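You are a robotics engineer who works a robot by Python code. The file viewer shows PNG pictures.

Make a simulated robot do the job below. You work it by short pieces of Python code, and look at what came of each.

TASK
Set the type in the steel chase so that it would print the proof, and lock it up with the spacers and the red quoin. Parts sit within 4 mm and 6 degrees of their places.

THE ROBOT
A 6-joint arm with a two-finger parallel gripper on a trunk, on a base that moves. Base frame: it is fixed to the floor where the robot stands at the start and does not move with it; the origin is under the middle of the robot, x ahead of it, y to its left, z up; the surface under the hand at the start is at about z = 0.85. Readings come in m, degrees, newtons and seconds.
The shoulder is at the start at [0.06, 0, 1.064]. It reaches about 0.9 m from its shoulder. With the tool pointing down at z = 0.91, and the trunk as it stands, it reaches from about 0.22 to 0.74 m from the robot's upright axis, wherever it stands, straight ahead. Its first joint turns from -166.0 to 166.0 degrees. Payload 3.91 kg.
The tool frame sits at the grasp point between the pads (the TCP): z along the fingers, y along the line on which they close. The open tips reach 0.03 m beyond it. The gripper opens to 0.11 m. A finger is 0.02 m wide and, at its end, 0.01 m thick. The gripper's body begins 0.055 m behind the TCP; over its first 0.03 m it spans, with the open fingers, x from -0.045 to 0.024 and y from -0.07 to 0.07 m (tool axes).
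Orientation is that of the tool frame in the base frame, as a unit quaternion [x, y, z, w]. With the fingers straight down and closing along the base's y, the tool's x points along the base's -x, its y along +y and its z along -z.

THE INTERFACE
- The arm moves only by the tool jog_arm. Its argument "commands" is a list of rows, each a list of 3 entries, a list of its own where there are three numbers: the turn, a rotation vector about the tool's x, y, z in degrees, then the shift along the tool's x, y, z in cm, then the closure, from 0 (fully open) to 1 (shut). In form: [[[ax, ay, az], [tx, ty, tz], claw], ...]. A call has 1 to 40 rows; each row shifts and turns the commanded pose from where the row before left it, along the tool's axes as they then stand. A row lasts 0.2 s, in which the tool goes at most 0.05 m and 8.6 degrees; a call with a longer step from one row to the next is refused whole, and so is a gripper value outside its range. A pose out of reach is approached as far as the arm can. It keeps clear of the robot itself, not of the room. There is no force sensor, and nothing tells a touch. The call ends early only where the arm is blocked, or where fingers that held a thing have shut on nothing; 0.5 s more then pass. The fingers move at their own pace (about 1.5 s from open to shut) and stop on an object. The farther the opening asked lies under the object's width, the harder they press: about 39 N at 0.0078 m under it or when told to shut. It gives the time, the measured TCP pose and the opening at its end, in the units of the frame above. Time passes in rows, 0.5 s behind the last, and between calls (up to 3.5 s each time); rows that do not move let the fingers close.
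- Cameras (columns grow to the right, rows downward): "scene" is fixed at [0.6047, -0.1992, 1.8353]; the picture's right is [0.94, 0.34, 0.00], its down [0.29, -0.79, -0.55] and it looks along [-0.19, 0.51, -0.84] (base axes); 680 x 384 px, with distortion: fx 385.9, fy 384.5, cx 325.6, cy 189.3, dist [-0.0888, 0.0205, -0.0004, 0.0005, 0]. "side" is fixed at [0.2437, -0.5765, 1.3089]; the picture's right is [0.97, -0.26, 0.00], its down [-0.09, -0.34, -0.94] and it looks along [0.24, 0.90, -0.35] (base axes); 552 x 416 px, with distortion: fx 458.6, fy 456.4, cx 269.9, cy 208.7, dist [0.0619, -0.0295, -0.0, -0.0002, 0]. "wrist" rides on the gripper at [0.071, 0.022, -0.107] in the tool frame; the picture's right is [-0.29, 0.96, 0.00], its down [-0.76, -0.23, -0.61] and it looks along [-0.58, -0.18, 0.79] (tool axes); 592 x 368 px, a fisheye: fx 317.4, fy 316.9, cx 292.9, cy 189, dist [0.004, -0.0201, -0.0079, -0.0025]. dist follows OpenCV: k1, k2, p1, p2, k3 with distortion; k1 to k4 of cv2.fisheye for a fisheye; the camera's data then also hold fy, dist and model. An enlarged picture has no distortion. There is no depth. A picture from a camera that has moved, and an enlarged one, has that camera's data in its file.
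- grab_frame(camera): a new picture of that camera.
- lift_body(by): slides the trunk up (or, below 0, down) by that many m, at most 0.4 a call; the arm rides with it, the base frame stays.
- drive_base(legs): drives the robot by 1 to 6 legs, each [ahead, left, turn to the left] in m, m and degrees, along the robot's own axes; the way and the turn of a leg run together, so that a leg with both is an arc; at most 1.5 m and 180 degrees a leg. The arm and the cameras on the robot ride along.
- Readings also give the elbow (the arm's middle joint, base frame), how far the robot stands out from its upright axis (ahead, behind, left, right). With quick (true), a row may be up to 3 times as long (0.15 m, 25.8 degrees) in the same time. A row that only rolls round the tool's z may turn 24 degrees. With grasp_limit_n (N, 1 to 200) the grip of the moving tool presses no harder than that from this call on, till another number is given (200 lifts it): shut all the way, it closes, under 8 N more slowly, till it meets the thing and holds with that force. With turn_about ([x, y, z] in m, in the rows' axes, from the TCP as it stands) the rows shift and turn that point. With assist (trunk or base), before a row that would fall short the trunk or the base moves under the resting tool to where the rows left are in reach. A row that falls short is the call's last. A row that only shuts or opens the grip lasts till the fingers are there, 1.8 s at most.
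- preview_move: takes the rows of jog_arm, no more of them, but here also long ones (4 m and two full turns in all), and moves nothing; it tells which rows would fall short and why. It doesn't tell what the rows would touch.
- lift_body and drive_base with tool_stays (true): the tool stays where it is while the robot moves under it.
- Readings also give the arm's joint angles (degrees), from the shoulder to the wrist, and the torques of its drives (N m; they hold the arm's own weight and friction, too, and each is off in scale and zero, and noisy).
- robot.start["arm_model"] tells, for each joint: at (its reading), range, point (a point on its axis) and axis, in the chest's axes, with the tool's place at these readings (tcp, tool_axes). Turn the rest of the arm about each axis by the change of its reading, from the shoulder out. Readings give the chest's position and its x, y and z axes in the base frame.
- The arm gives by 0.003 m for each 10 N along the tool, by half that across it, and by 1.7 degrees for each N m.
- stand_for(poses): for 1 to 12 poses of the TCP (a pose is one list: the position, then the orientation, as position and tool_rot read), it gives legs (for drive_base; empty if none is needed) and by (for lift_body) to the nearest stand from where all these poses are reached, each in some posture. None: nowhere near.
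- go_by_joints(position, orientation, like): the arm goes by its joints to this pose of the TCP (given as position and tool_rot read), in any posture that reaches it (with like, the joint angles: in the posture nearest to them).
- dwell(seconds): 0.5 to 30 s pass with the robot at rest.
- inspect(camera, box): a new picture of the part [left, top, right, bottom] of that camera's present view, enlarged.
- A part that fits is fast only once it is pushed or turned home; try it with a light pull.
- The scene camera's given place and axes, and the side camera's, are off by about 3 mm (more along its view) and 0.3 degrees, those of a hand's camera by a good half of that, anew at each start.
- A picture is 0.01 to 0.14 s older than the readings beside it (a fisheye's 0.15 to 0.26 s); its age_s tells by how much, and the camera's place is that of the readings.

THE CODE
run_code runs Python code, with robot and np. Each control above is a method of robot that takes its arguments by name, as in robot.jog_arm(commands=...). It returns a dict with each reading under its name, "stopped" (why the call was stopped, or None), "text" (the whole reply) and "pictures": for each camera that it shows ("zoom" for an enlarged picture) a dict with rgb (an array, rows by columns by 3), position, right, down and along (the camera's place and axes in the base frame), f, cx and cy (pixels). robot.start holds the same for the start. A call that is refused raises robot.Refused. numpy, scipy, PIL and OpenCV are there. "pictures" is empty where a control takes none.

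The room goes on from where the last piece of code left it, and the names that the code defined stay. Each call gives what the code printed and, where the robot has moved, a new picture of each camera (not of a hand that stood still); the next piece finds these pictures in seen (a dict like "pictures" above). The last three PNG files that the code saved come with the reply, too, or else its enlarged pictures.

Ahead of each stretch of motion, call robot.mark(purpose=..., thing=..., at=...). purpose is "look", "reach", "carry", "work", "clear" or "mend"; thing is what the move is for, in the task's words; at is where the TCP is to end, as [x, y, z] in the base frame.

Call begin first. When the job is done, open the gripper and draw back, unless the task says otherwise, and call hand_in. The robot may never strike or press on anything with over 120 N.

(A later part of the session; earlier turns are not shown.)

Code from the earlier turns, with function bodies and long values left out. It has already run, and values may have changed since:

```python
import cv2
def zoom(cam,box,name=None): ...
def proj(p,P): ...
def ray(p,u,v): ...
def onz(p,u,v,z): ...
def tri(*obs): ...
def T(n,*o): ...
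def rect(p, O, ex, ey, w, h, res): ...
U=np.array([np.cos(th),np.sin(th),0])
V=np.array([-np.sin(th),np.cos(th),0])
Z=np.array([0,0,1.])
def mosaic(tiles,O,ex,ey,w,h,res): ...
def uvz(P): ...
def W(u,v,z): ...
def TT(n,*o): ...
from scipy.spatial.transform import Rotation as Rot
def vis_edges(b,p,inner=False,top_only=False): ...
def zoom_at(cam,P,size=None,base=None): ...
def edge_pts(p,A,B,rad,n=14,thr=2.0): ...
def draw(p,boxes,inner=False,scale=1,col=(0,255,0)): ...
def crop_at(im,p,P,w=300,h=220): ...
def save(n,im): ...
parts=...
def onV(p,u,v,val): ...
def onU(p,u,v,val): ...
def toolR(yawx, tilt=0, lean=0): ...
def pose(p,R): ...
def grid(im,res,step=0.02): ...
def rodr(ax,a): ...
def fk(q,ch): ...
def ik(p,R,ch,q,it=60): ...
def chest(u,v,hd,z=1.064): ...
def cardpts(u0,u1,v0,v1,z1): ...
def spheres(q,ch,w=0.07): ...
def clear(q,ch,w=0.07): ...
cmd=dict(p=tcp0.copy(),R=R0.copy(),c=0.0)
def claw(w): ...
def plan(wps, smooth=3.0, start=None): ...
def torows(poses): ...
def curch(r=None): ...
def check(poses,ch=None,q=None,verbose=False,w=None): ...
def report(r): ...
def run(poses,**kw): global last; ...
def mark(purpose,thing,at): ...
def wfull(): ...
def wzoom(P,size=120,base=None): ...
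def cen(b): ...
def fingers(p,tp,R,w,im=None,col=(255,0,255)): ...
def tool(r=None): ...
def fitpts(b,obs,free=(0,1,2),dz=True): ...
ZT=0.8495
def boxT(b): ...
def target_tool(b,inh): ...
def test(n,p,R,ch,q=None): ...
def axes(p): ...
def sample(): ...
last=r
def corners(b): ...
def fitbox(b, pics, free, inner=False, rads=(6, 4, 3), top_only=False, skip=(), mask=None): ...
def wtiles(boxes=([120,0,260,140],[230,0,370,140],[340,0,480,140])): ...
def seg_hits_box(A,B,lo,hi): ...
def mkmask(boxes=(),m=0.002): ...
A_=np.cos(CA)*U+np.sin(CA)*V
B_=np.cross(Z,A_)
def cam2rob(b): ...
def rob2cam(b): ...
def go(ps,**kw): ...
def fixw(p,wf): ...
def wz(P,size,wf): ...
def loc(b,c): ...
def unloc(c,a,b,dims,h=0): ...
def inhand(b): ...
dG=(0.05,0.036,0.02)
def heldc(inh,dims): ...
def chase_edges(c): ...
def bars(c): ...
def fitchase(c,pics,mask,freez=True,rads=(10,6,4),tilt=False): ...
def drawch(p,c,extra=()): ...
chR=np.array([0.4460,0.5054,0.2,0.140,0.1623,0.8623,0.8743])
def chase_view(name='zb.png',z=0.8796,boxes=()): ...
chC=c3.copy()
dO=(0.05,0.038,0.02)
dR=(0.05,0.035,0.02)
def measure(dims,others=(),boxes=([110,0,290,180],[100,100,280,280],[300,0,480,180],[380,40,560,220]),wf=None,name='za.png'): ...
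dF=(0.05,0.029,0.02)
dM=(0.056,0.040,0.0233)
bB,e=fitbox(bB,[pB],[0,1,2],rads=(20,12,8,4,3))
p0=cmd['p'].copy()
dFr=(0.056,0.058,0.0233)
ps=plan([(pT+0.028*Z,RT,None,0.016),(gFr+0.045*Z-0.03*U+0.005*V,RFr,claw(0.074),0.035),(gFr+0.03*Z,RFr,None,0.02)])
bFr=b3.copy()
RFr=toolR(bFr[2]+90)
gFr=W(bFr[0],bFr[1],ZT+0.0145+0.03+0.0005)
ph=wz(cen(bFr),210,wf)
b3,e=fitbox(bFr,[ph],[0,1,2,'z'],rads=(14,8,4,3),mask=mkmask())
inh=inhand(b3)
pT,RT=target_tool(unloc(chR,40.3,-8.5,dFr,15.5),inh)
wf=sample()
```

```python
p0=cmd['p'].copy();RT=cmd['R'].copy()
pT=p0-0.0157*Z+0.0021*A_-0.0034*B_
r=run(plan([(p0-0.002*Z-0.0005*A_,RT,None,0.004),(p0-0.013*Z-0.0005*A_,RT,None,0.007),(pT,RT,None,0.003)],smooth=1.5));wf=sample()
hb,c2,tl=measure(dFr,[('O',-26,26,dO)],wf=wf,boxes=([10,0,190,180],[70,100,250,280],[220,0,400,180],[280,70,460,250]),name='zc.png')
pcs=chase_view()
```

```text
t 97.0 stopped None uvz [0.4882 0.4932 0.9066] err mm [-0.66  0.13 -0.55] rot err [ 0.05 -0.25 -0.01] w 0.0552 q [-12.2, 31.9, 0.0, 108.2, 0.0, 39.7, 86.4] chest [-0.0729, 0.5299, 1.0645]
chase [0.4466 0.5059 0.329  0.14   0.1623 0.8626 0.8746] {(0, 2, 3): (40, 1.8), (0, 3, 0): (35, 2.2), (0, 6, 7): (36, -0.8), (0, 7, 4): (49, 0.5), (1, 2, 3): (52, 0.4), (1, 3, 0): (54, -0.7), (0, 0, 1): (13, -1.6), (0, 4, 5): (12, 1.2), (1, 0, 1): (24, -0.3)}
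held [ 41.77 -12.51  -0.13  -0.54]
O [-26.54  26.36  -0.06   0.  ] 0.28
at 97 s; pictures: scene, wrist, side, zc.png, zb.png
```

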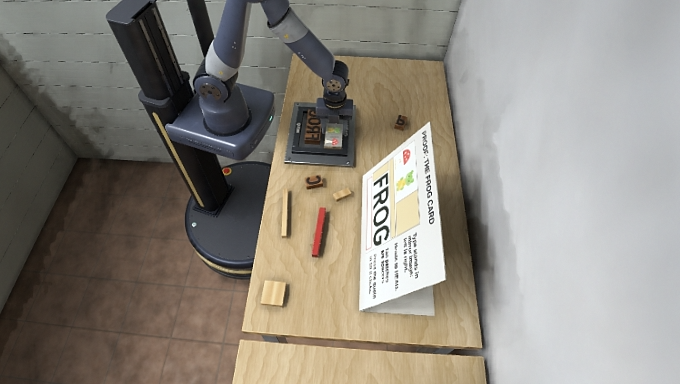

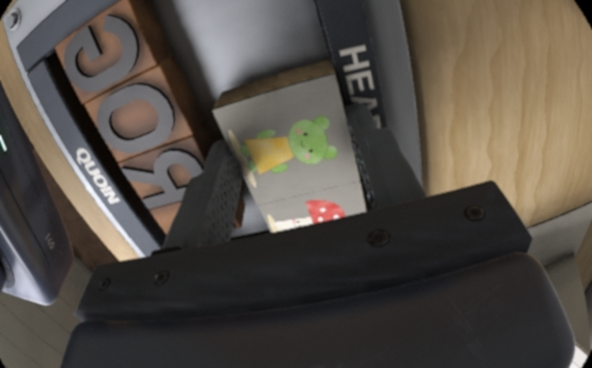

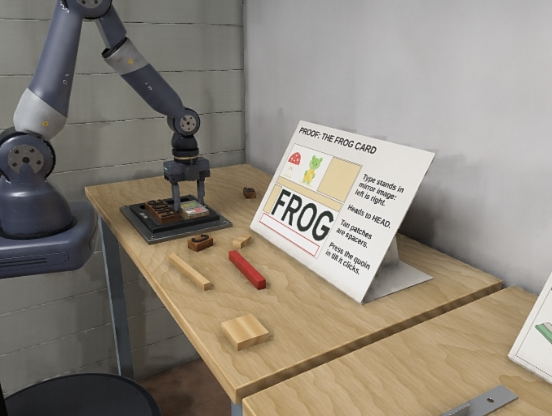

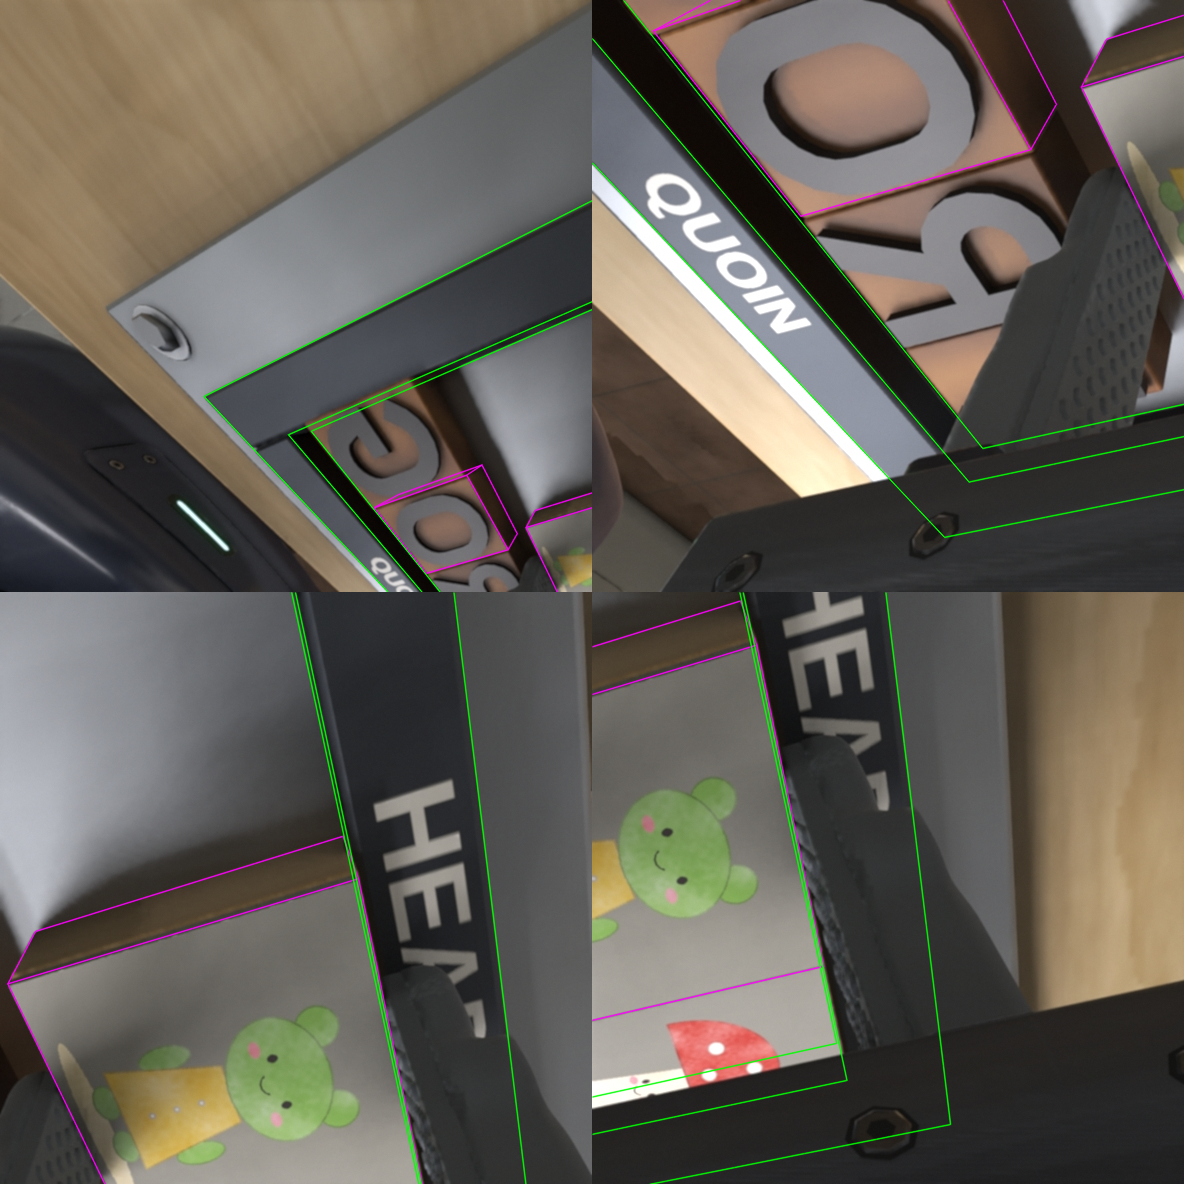

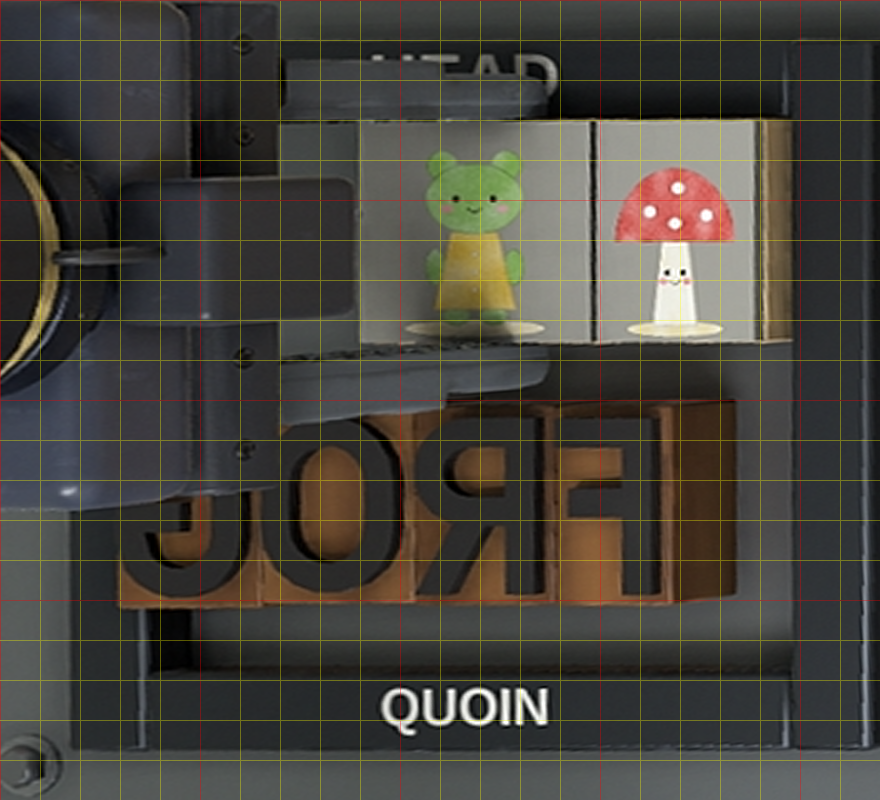

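```python
mark('clear','frog picture block',pT+0.03*Z)
r=run([(pT,RT,claw(0.0605))])
dB=(0.056,0.062,0.015);bB[:3]=[0.3682,-0.0538,-1.2]
RB=toolR(bB[2]+90);gB=W(bB[0],bB[1],ZT+0.010+0.03)
ps=plan([(pT+0.03*Z,RT,None,0.016),(W(0.385,0.02,0.935),RB,claw(0.074),0.046),(gB+0.02*Z,RB,None,0.03)])
mark('reach','big spacer',gB)
r=go(ps);wf=sample()
ph=wz(cen(bB),190,wf)
b3,e=fitbox(bB,[ph],[0,1,2],rads=(14,8,4,3),mask=mkmask());b4,e=fitbox(b3,[ph],[0,1,2,3,4],rads=(4,3),mask=mkmask());print(b4,e)
b3,e=fitbox(b3,[ph],[0,1,2,'z'],rads=(4,3),mask=mkmask());print(b3,e)
save('za.png',draw(ph,[b3]))
p=zoom_at('side',cen(bB)+0.015*Z)
g,e=fitbox(parts['big'],[p],[0,1],rads=(4,3));print(g)
o=W(*(g[[0,1,5]]-b3[[0,1,5]]))
save('zb.png',cv2.resize(fingers(p,cmd['p']+o,cmd['R'],last['gripper_width'],draw(p,[g])),None,fx=2,fy=2,interpolation=cv2.INTER_CUBIC))
pcs=chase_view('zc.png')
```

```text
t 97.6 stopped None uvz [0.4898 0.4922 0.9061] err mm [ 1.04 -0.86 -1.05] rot err [ 0.07 -0.09 -0.01] w 0.0601 q [-12.1, 32.1, 0.0, 108.1, 0.0, 39.8, 86.3] chest [-0.0726, 0.5296, 1.0644]
19 rows; ik err 0.0 qmin [-12.  27.   0.  47.  -0.  40.  24.] qmax [ 52.  63.   0. 108.   0.  70.  86.] dq 8.0 {'card': (0.103, 'fing', 6), 'card2': (0.363, 'fing', 18), 'wall': (0.353, 'body', 0), 'table': (0.085, 'body', 0)}
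t 102.4 stopped None uvz [ 0.3686 -0.0538  0.9077] err mm [ 0.44  0.03 -1.8 ] rot err [ 0.21 -0.28 -0.08] w 0.0729 q [51.7, 62.8, 0.0, 47.3, 0.4, 69.8, 23.9] chest [-0.0728, 0.5272, 1.0641]
[ 0.3677 -0.0535 -1.1783  0.057   0.0631  0.8495  0.8645] 0.25
[ 0.3681 -0.0523 -1.1718  0.056   0.062   0.8521  0.8671] 0.19
[ 0.3702 -0.0503 -0.9247  0.0561  0.0621  0.8472  0.8625]
at 102 s; pictures: scene, wrist, side, za.png, zb.png, zc.png
```

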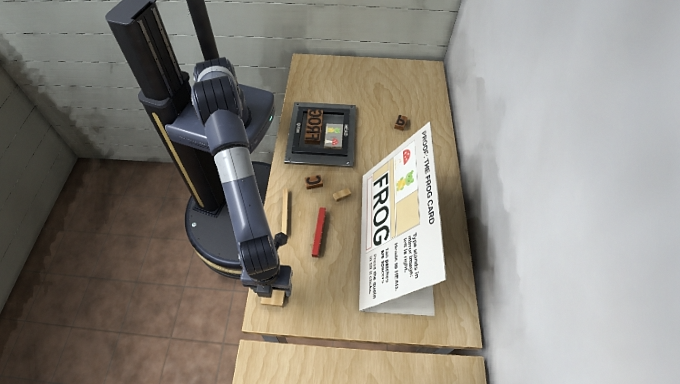

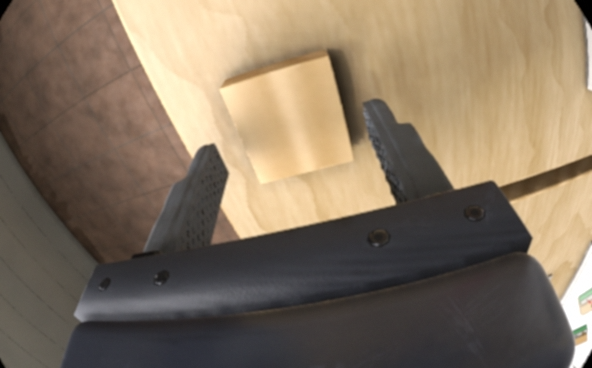

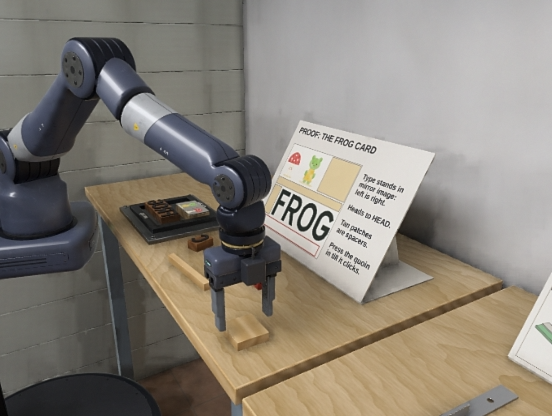

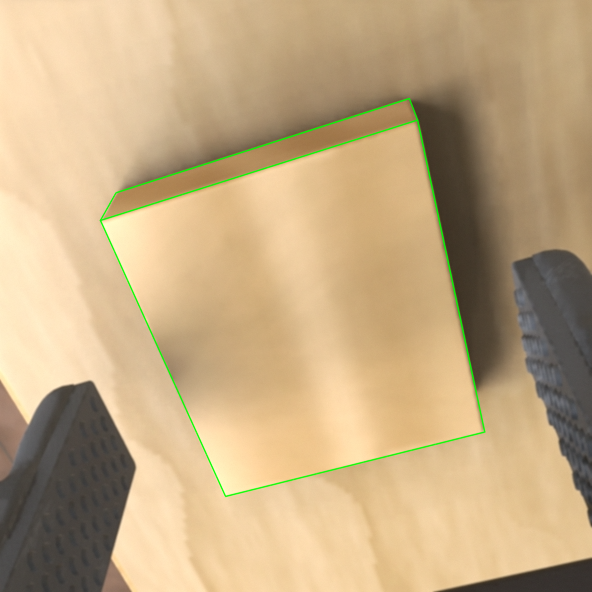

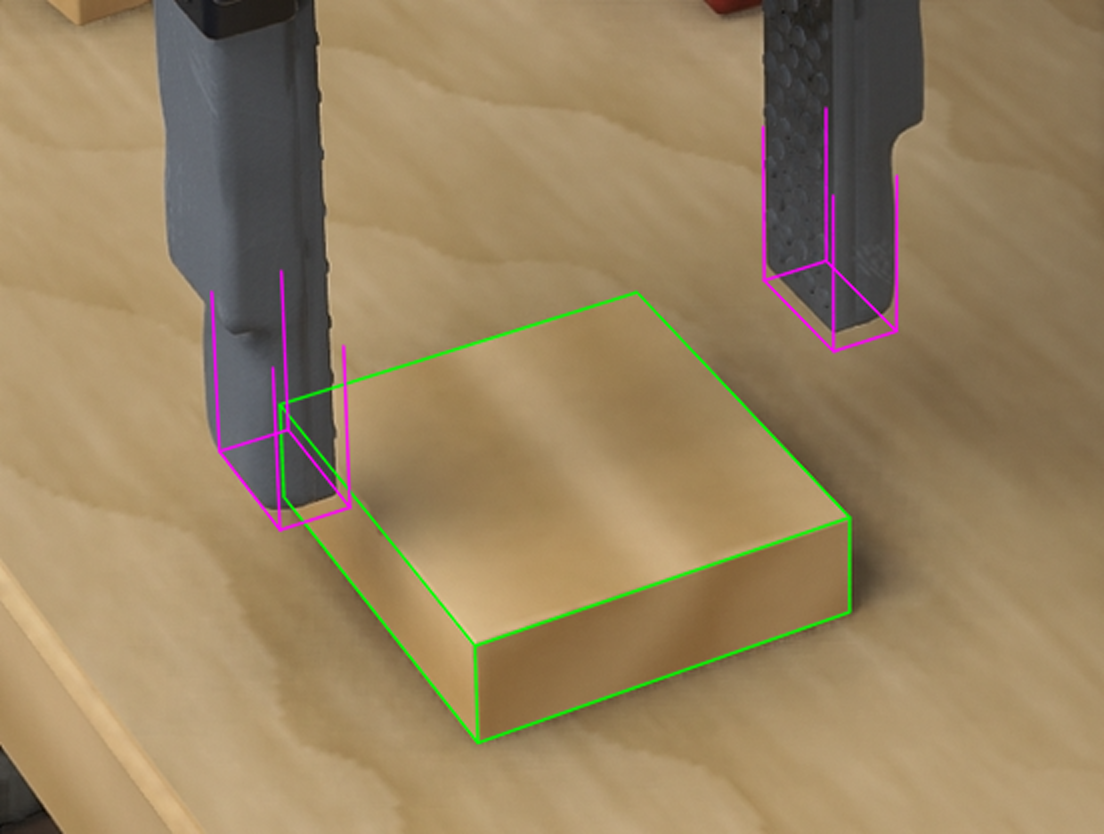

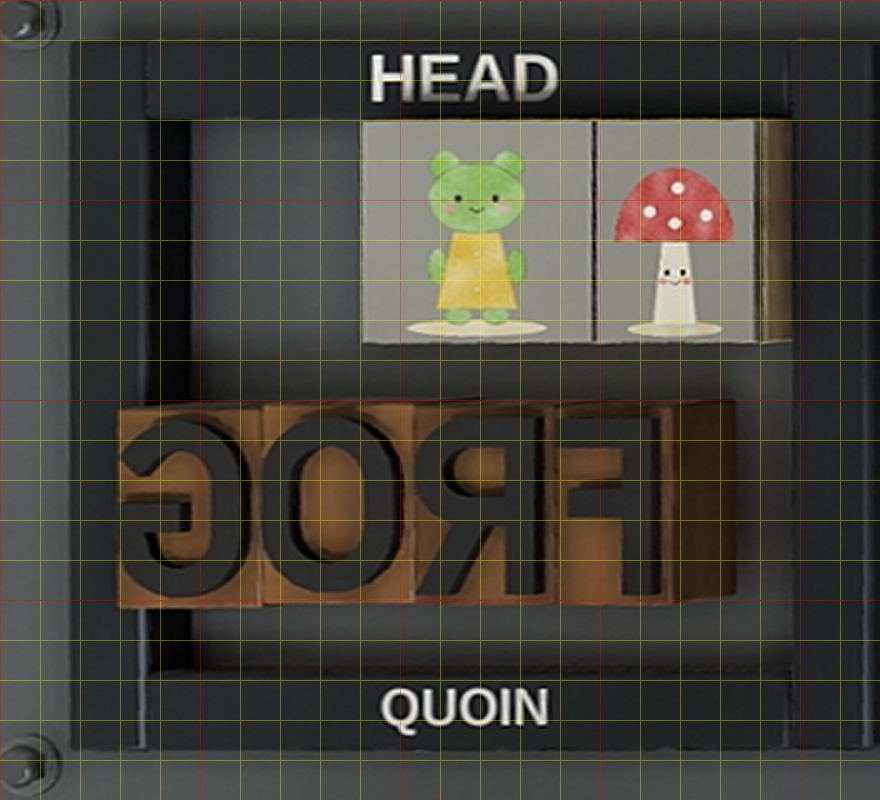

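```python
gB=W(0.3683,-0.0532,ZT+0.010+0.03)
r=go(plan([(gB,RB,None,0.012)],smooth=2)+[(gB,RB,1.0)],grasp_limit_n=15);wf=sample()
ph=wz(cen(bB),210,wf)
b3,e=fitbox(b3,[ph],[0,1,2,'z'],rads=(10,6,4,3),mask=mkmask());print(b3,e)
inh=inhand(b3);print(inh)
save('za.png',draw(ph,[b3]))
p=zoom_at('side',cen(bB)+0.015*Z)
g,e=fitbox(parts['big'],[p],[0,1],rads=(4,3));print(g)
o=W(*(g[[0,1,5]]-b3[[0,1,5]]))
save('zb.png',cv2.resize(fingers(p,cmd['p']+o,cmd['R'],last['gripper_width'],draw(p,[g])),None,fx=2,fy=2,interpolation=cv2.INTER_CUBIC))
```

```text
5 rows; ik err 0.0 qmin [51. 63.  0. 48. -0. 68. 24.] qmax [51. 64.  0. 48. -0. 70. 24.] dq 1.0 {'card': (0.166, 'fing', 2), 'card2': (0.362, 'fing', 1), 'wall': (0.474, 'body', 0), 'table': (0.067, 'body', 3)}
t 104.5 stopped None uvz [ 0.3695 -0.0542  0.8879] err mm [ 1.25 -1.03 -1.6 ] rot err [-0.05 -0.32 -0.08] w 0.0552 q [51.6, 64.3, 0.0, 47.9, 0.3, 67.6, 24.0] chest [-0.0728, 0.5272, 1.0641]
[ 0.368  -0.0541 -1.192   0.056   0.062   0.8522  0.8672] 0.23
(array([-0.0009, -0.0003,  0.0373]), array([[ 0.0001,  1.    ,  0.    ],
       [ 1.    , -0.0001,  0.    ],
       [ 0.    ,  0.    , -1.    ]]))
[ 0.3708 -0.0507 -0.9247  0.0561  0.0621  0.8472  0.8625]
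at 105 s; pictures: scene, wrist, side, za.png, zb.png
```

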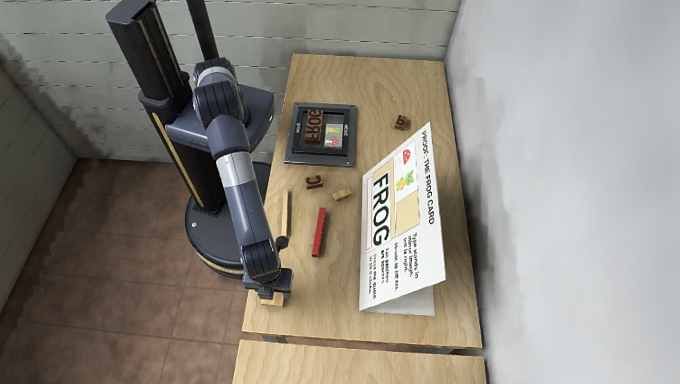

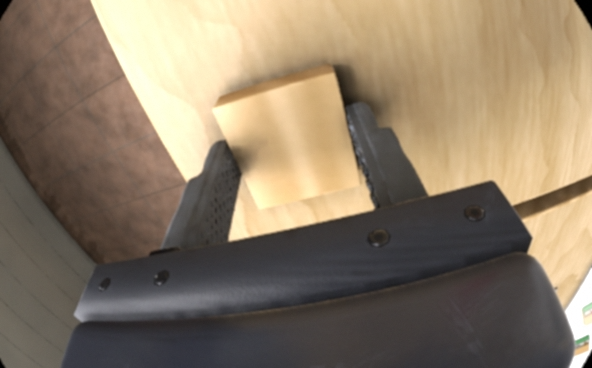

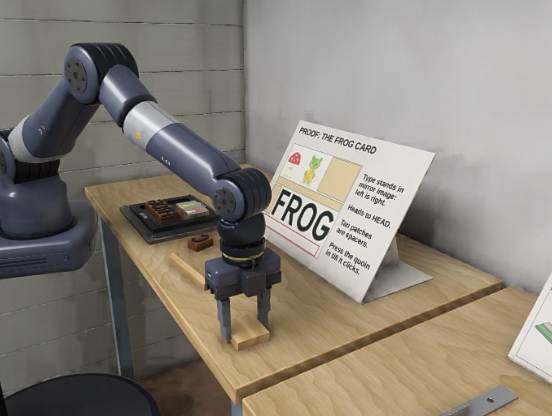

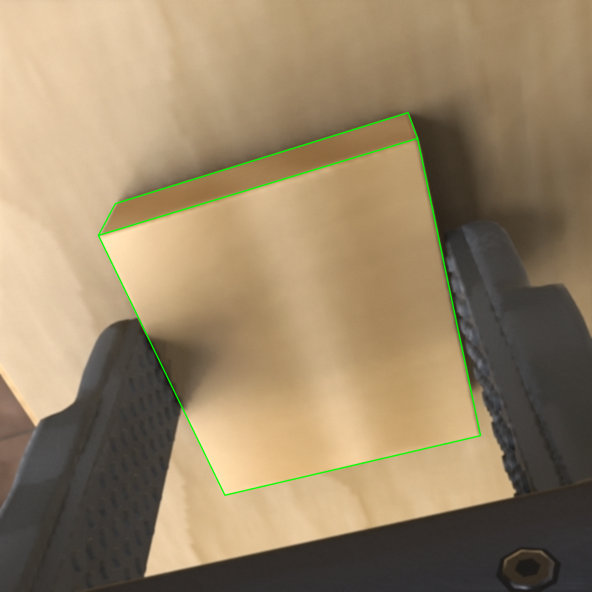

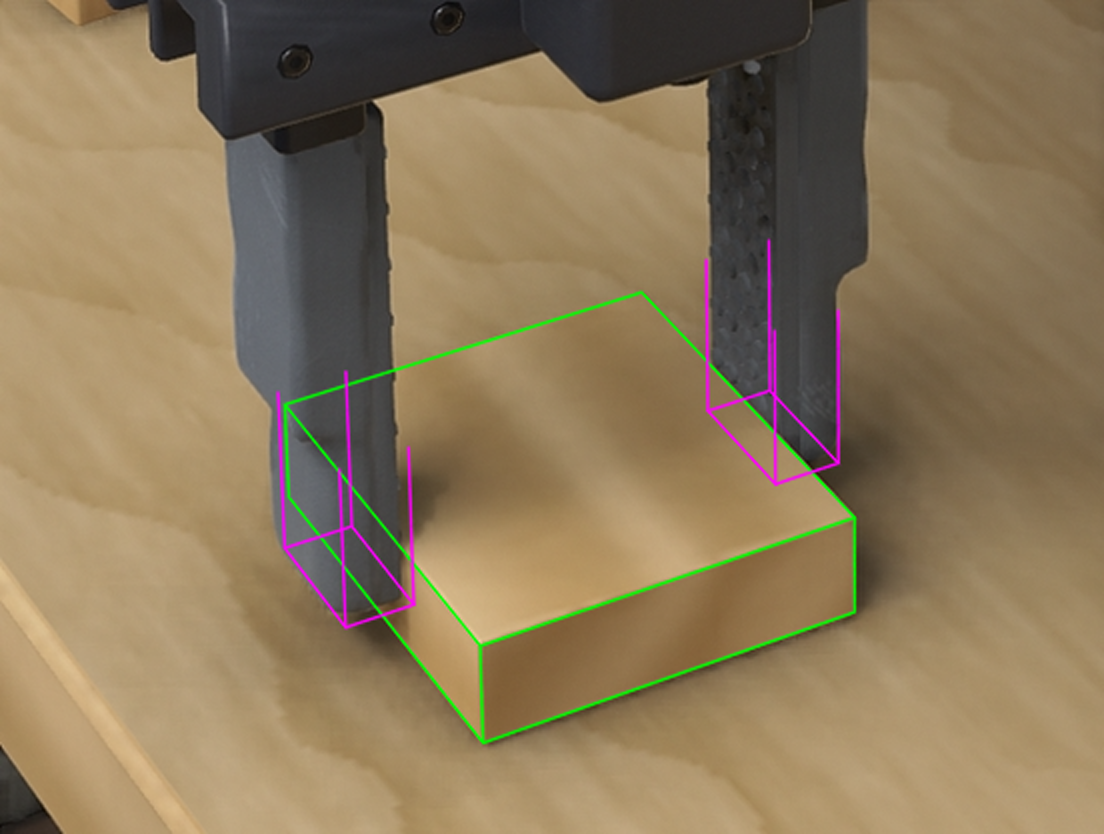

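```python
pT,RT=target_tool(unloc(chR,40.5,49.2,dB,27),inh)
mark('carry','big spacer',pT-0.022*Z)
r=go(plan([(gB+0.05*Z+0.01*V,RB,None,0.022),(pT+0.018*Z-0.03*V,RT,None,0.044),(pT,RT,None,0.016)]));wf=sample()
hb,c2,tl=measure(dB,[('G',-27,63,dG),('O',-26,26,dO)],wf=wf,boxes=([50,40,230,220],[70,100,250,280],[200,0,380,180],[280,40,460,220]))
ph=wz(cen(hb),210,wf)
b3,e=fitbox(np.r_[hb,0,0],[ph],[0,1,2,7,8,'z'],rads=(6,4,3),mask=mkmask());print(loc(b3,c2),b3[7:],e)
pf_=[zoom_at(c,cen(hb)) for c in ('scene','side')]
l=loc(hb,c2);g,e=fitbox(unloc(chC,l[0],l[1],dB,l[3]),pf_,[0,1,'z'],rads=(4,3,2),skip=[(3,0)]);print('cams',loc(g,chC),e)
save('zb.png',cv2.resize(np.hstack([crop_at(draw(p,[g]),p,cen(g),240,240) for p in pf_]),None,fx=2.5,fy=2.5,interpolation=cv2.INTER_CUBIC))
```

```text
21 rows; ik err 0.0 qmin [-23.  25.   0.  48.  -0.  43.  24.] qmax [ 51.  64.   0. 109.  -0.  70.  97.] dq 9.0 {'card': (0.115, 'fing', 12), 'card2': (0.365, 'body', 0), 'wall': (0.355, 'body', 18), 'table': (0.068, 'body', 0)}
t 109.8 stopped None uvz [0.4866 0.5564 0.9254] err mm [-0.01  0.71 -1.15] rot err [ 0.1 -0.5 -0. ] w 0.0552 q [-22.1, 29.2, 0.0, 107.7, 0.1, 42.7, 96.3] chest [-0.0718, 0.5297, 1.0638]
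chase [0.4448 0.5047 0.2787 0.14   0.1623 0.8631 0.8751] {(0, 2, 3): (39, 3.5), (0, 3, 0): (58, 1.0), (0, 6, 7): (20, 2.4), (1, 2, 3): (64, -0.4), (1, 3, 0): (57, 0.6), (1, 7, 4): (80, -1.2), (1, 0, 1): (23, 0.4)}
held [41.8  49.8  -0.08 26.19]
G [-27.39  62.41   0.1    0.  ] 0.47
O [-26.03  26.23   0.15   0.  ] 0.0
[41.97 49.89 -0.1  26.3 ] [0.245  0.3257] 0.27
cams [41.27 48.02  0.   25.46] 0.27
at 110 s; pictures: scene, wrist, side, za.png, zb.png
```

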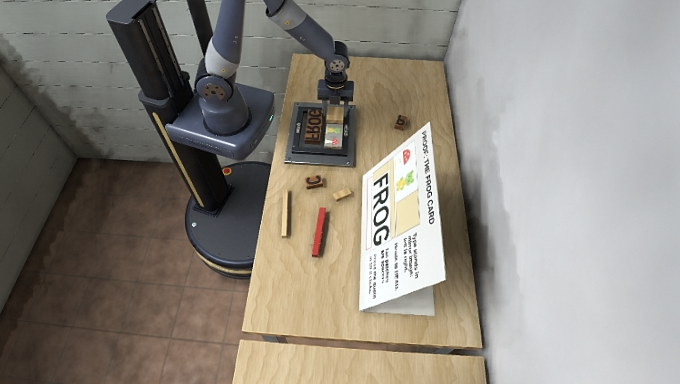

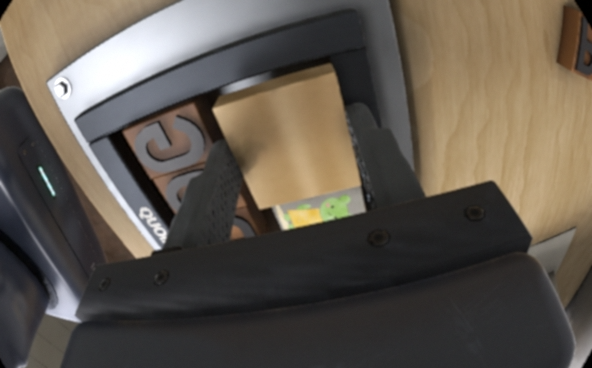

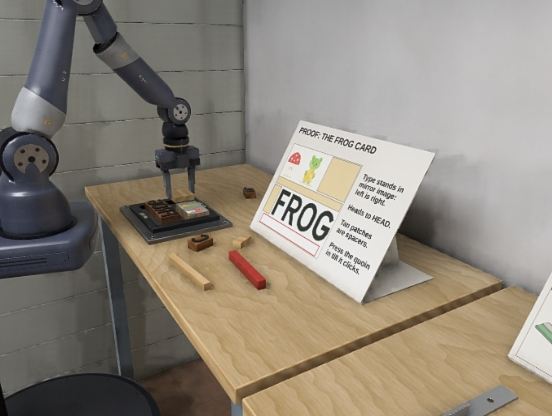

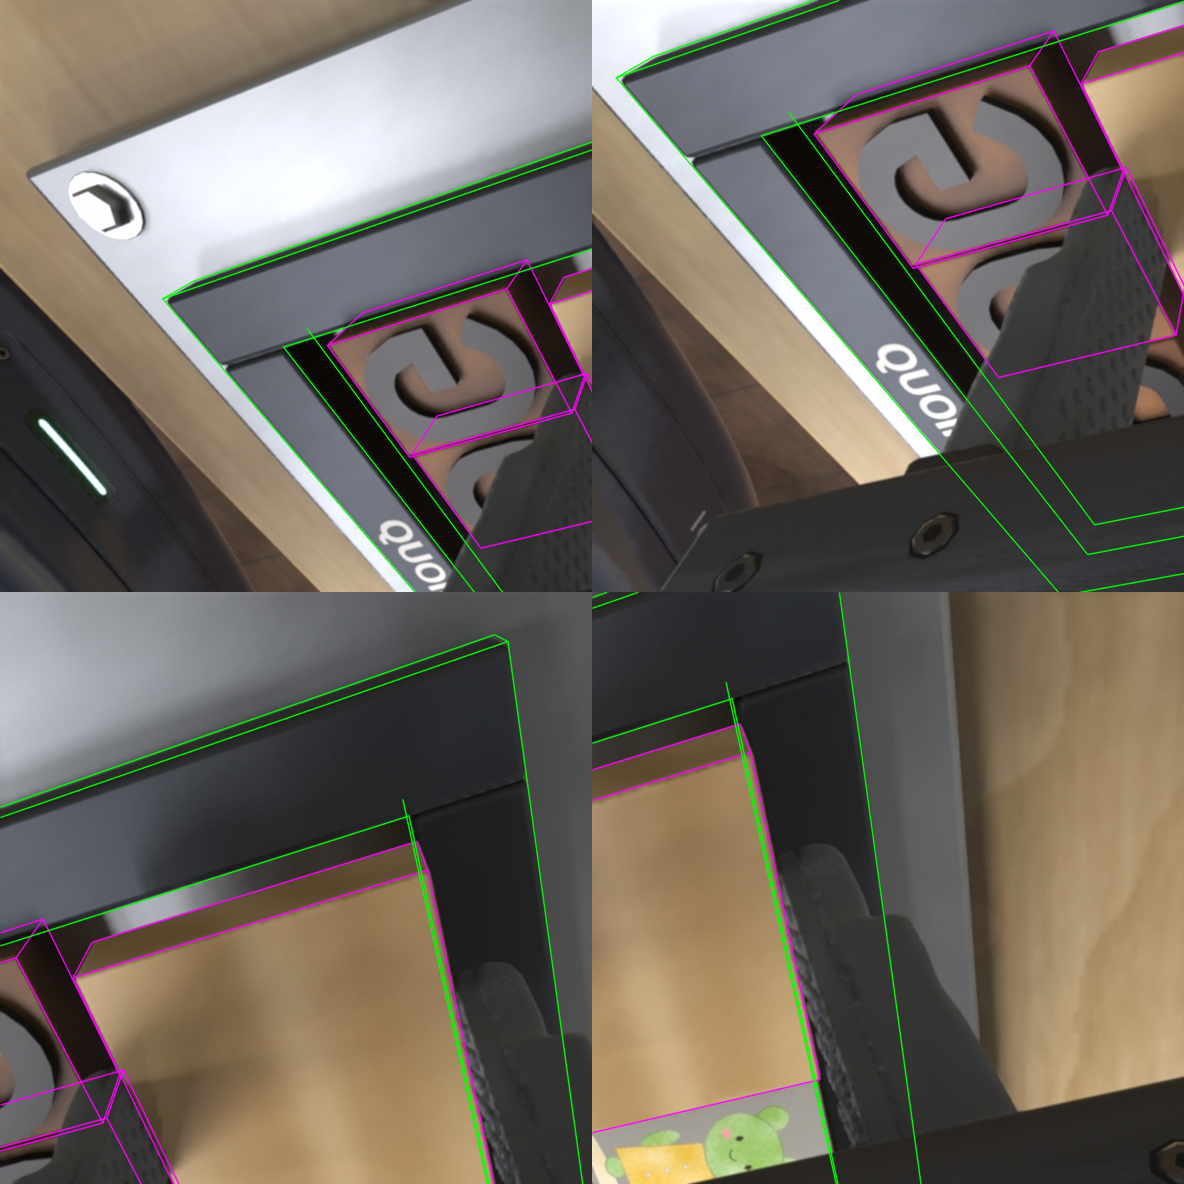

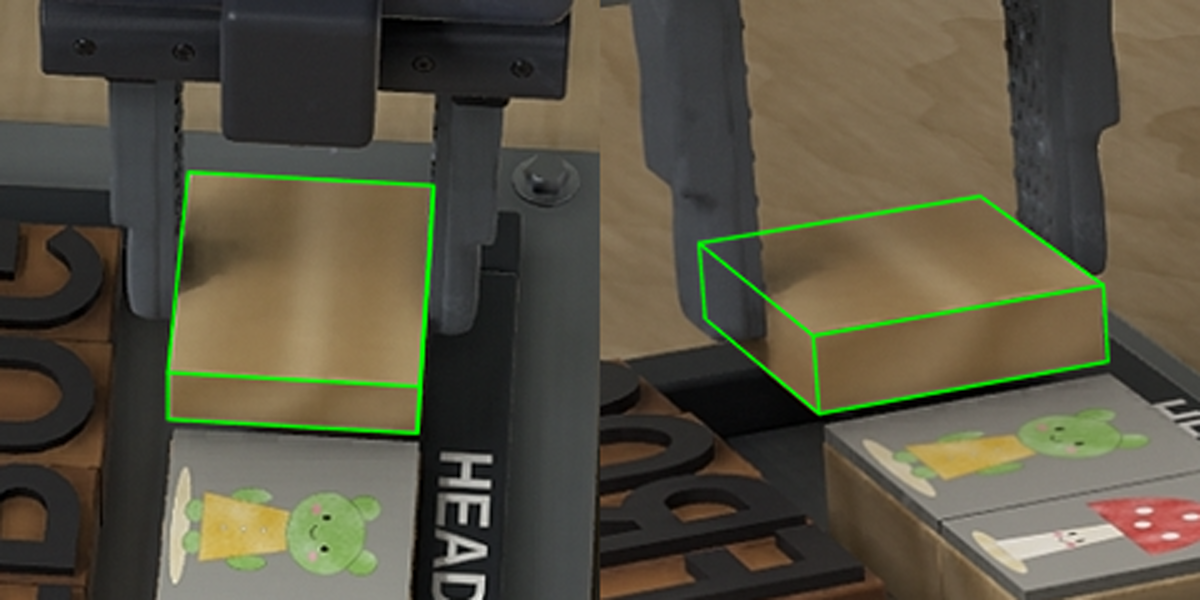

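```python
p0=cmd['p'].copy();RT=cmd['R'].copy()
pT=p0-0.0118*Z-0.0013*A_
r=run(plan([(pT,RT,None,0.006)],smooth=1.5));wf=sample()
hb,c2,tl=measure(dB,[('G',-27,63,dG)],wf=wf,boxes=([50,40,230,220],[70,100,250,280],[200,0,380,180],[280,40,460,220]))
ph=wz(cen(hb),210,wf)
b3,e=fitbox(np.r_[hb,0,0],[ph],[0,1,2,7,8,'z'],rads=(6,4,3),mask=mkmask());print(loc(b3,c2),b3[7:],e)
pf_=[zoom_at(c,cen(hb)) for c in ('scene','side')]
l=loc(hb,c2);g,e=fitbox(unloc(chC,l[0],l[1]-1,dB,l[3]),pf_,[0,1,'z'],rads=(4,3,2),top_only=True);print('cams',loc(g,chC),e)
save('zb.png',cv2.resize(np.hstack([crop_at(draw(p,[g]),p,cen(g),240,240) for p in pf_]),None,fx=2.5,fy=2.5,interpolation=cv2.INTER_CUBIC))
```

```text
t 110.8 stopped None uvz [0.487  0.5557 0.9164] err mm [ 1.7  -0.02  1.65] rot err [-0.16 -0.55  0.09] w 0.0553 q [-22.2, 30.5, 0.0, 108.2, -0.1, 40.8, 96.5] chest [-0.0719, 0.53, 1.0639]
chase [0.4441 0.5058 0.3757 0.14   0.1623 0.8599 0.8719] {(0, 2, 3): (49, 3.4), (0, 3, 0): (58, 1.3), (0, 6, 7): (18, 1.9), (1, 2, 3): (61, -1.0), (1, 3, 0): (60, 0.5), (1, 7, 4): (81, -0.8), (1, 0, 1): (23, 0.3), (0, 0, 1): (1, 2.3)}
held [41.24 48.65 -0.18 17.64]
G [-27.12  62.55   0.07   0.  ] 0.48
[41.37 47.41 -0.26 18.83] [-7.0779  0.2677] 0.31
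cams [40.88 46.26  0.   20.33] 0.32
at 111 s; pictures: scene, wrist, side, za.png, zb.png
```

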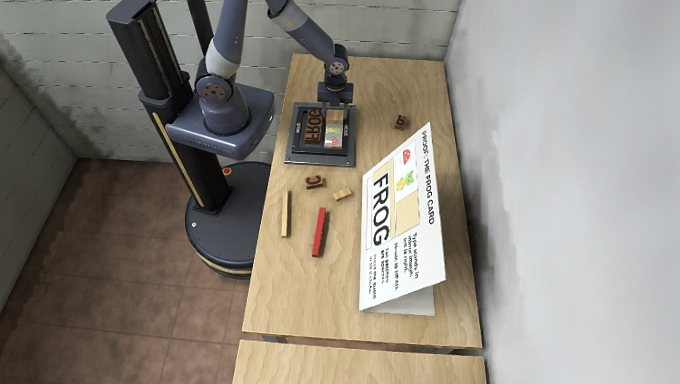

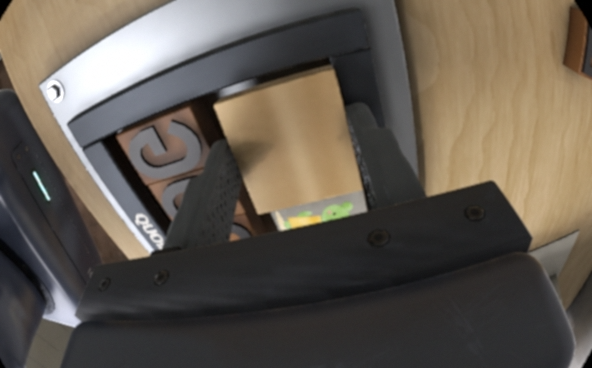

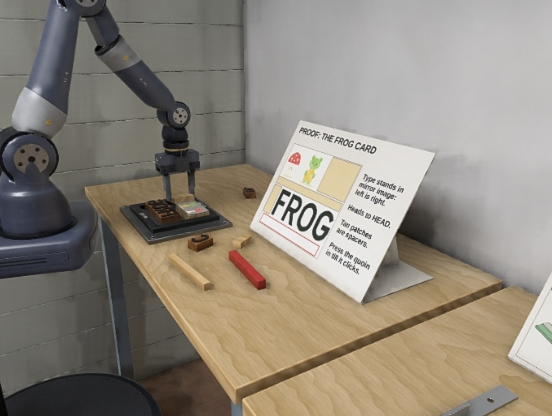

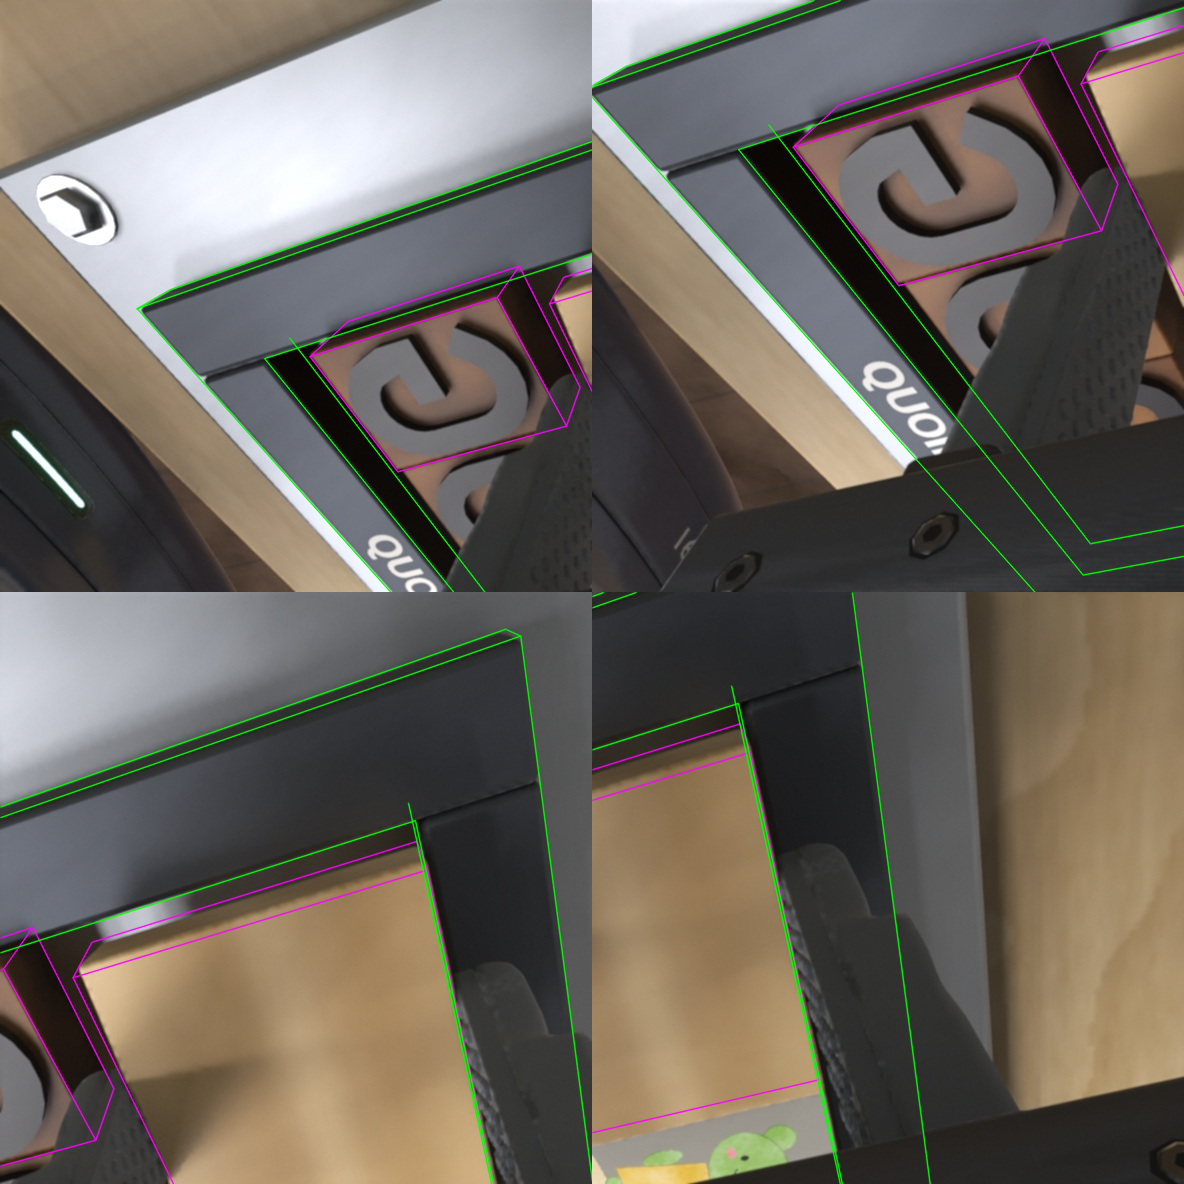

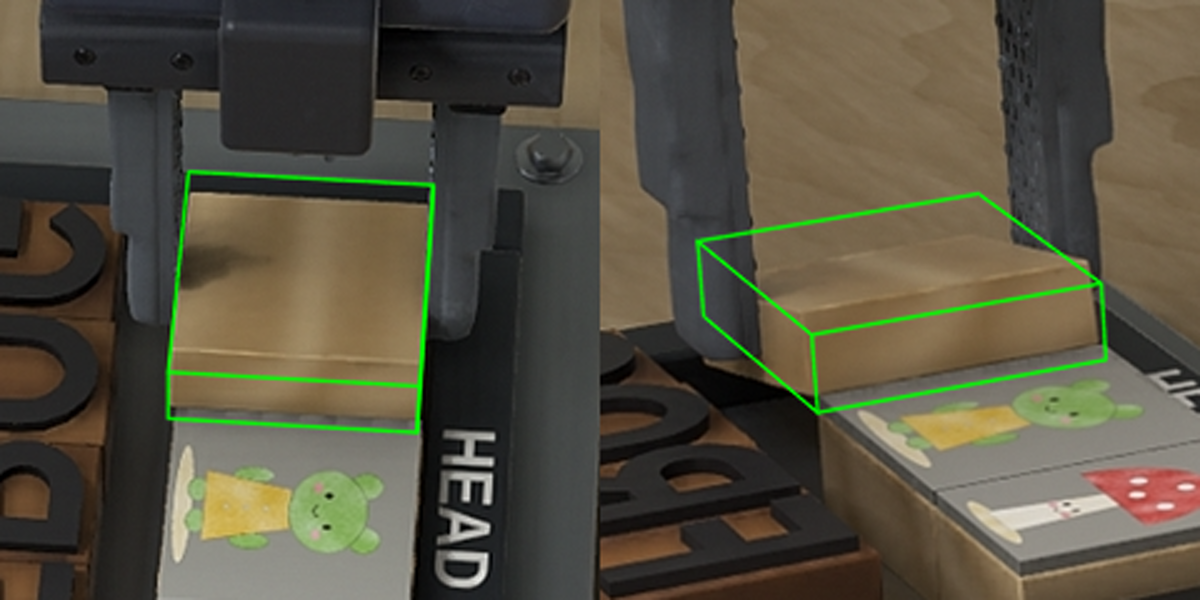

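```python
def boxT(b):
    a=np.radians(b[2]);h=np.cos(a)*U+np.sin(a)*V;M=np.stack([h,np.cross(Z,h),Z],1)
    if len(b)>7: M=M@Rot.from_rotvec([b[7],b[8],0],degrees=True).as_matrix()
    return W(b[0],b[1],b[5]),M
b3[8]=0
inh=inhand(b3);print(inh)
cN=np.array([0.4447,0.5056,0.25,0.140,0.1623,0.8628,0.8748])
p0=cmd['p'].copy();R0_=cmd['R'].copy()
p1,RT=target_tool(unloc(cN,40.5,51.3,dB,20),inh)
p2,_=target_tool(unloc(cN,40.5,51.3,dB,15),inh)
p3,_=target_tool(unloc(cN,40.5,47.9,dB,14.5),inh)
print(uvz(p0),uvz(p1),uvz(p3))
mark('mend','big spacer',p3)
r=go(plan([(p0+0.004*Z+0.0005*B_,R0_,None,0.004),(p0+0.004*Z+0.0035*B_,R0_,None,0.003),(p1,RT,None,0.003),(p2,RT,None,0.005),(p3,RT,None,0.002)],smooth=1.2));wf=sample()
hb,c2,tl=measure(dB,[('G',-27,63,dG)],wf=wf,boxes=([50,40,230,220],[70,100,250,280],[200,0,380,180],[280,40,460,220]))
ph=wz(cen(hb),210,wf)
b3,e=fitbox(np.r_[hb,0,0],[ph],[0,1,2,7,8,'z'],rads=(6,4,3),mask=mkmask());print(loc(b3,c2),b3[7:],e)
pf_=[zoom_at(c,cen(hb)) for c in ('scene','side')]
l=loc(hb,c2);g,e=fitbox(unloc(chC,l[0],l[1]-1,dB,l[3]),pf_,[0,1,'z'],rads=(4,3,2),top_only=True);print('cams',loc(g,chC),e)
save('zb.png',cv2.resize(np.hstack([crop_at(draw(p,[g]),p,cen(g),240,240) for p in pf_]),None,fx=2.5,fy=2.5,interpolation=cv2.INTER_CUBIC))
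```

```text
(array([-0.0022, -0.0001,  0.0361]), array([[-0.0014,  0.9924,  0.1232],
       [ 1.    ,  0.0014,  0.0002],
       [ 0.    ,  0.1232, -0.9924]]))
[0.4853 0.5557 0.9148] [0.4851 0.5548 0.9189] [0.4851 0.5514 0.9134]
8 rows; ik err 0.0 qmin [-22.  30.   0. 108.   0.  41.  83.] qmax [-18.  31.   0. 109.  11.  42.  97.] dq 8.0 {'card': (0.21, 'body', 6), 'card2': (0.825, 'box', 7), 'wall': (0.357, 'body', 0), 'table': (0.09, 'body', 5)}
t 112.6 stopped None uvz [0.4855 0.553  0.911 ] err mm [ 0.39  1.55 -2.35] rot err [ 0.15 -0.42 -0.05] w 0.0552 q [-17.5, 30.9, 0.0, 108.9, 11.4, 40.0, 83.0] chest [-0.0719, 0.53, 1.0638]
chase [0.4446 0.5044 0.437  0.14   0.1623 0.8636 0.8756] {(0, 2, 3): (38, -1.8), (0, 3, 0): (9, -1.1), (0, 6, 7): (18, 3.2), (1, 2, 3): (52, 0.5), (1, 3, 0): (91, 0.6), (1, 7, 4): (88, -0.4), (1, 0, 1): (26, 0.0)}
held [40.76 48.98 -0.19 13.71]
G [-27.42  62.46   0.11   0.  ] 0.24
[40.22 48.31 -0.4  13.66] [-3.6465  2.8083] 0.25
cams [40.45 45.5   0.   13.55] 0.37
at 113 s; pictures: scene, wrist, side, za.png, zb.png
```

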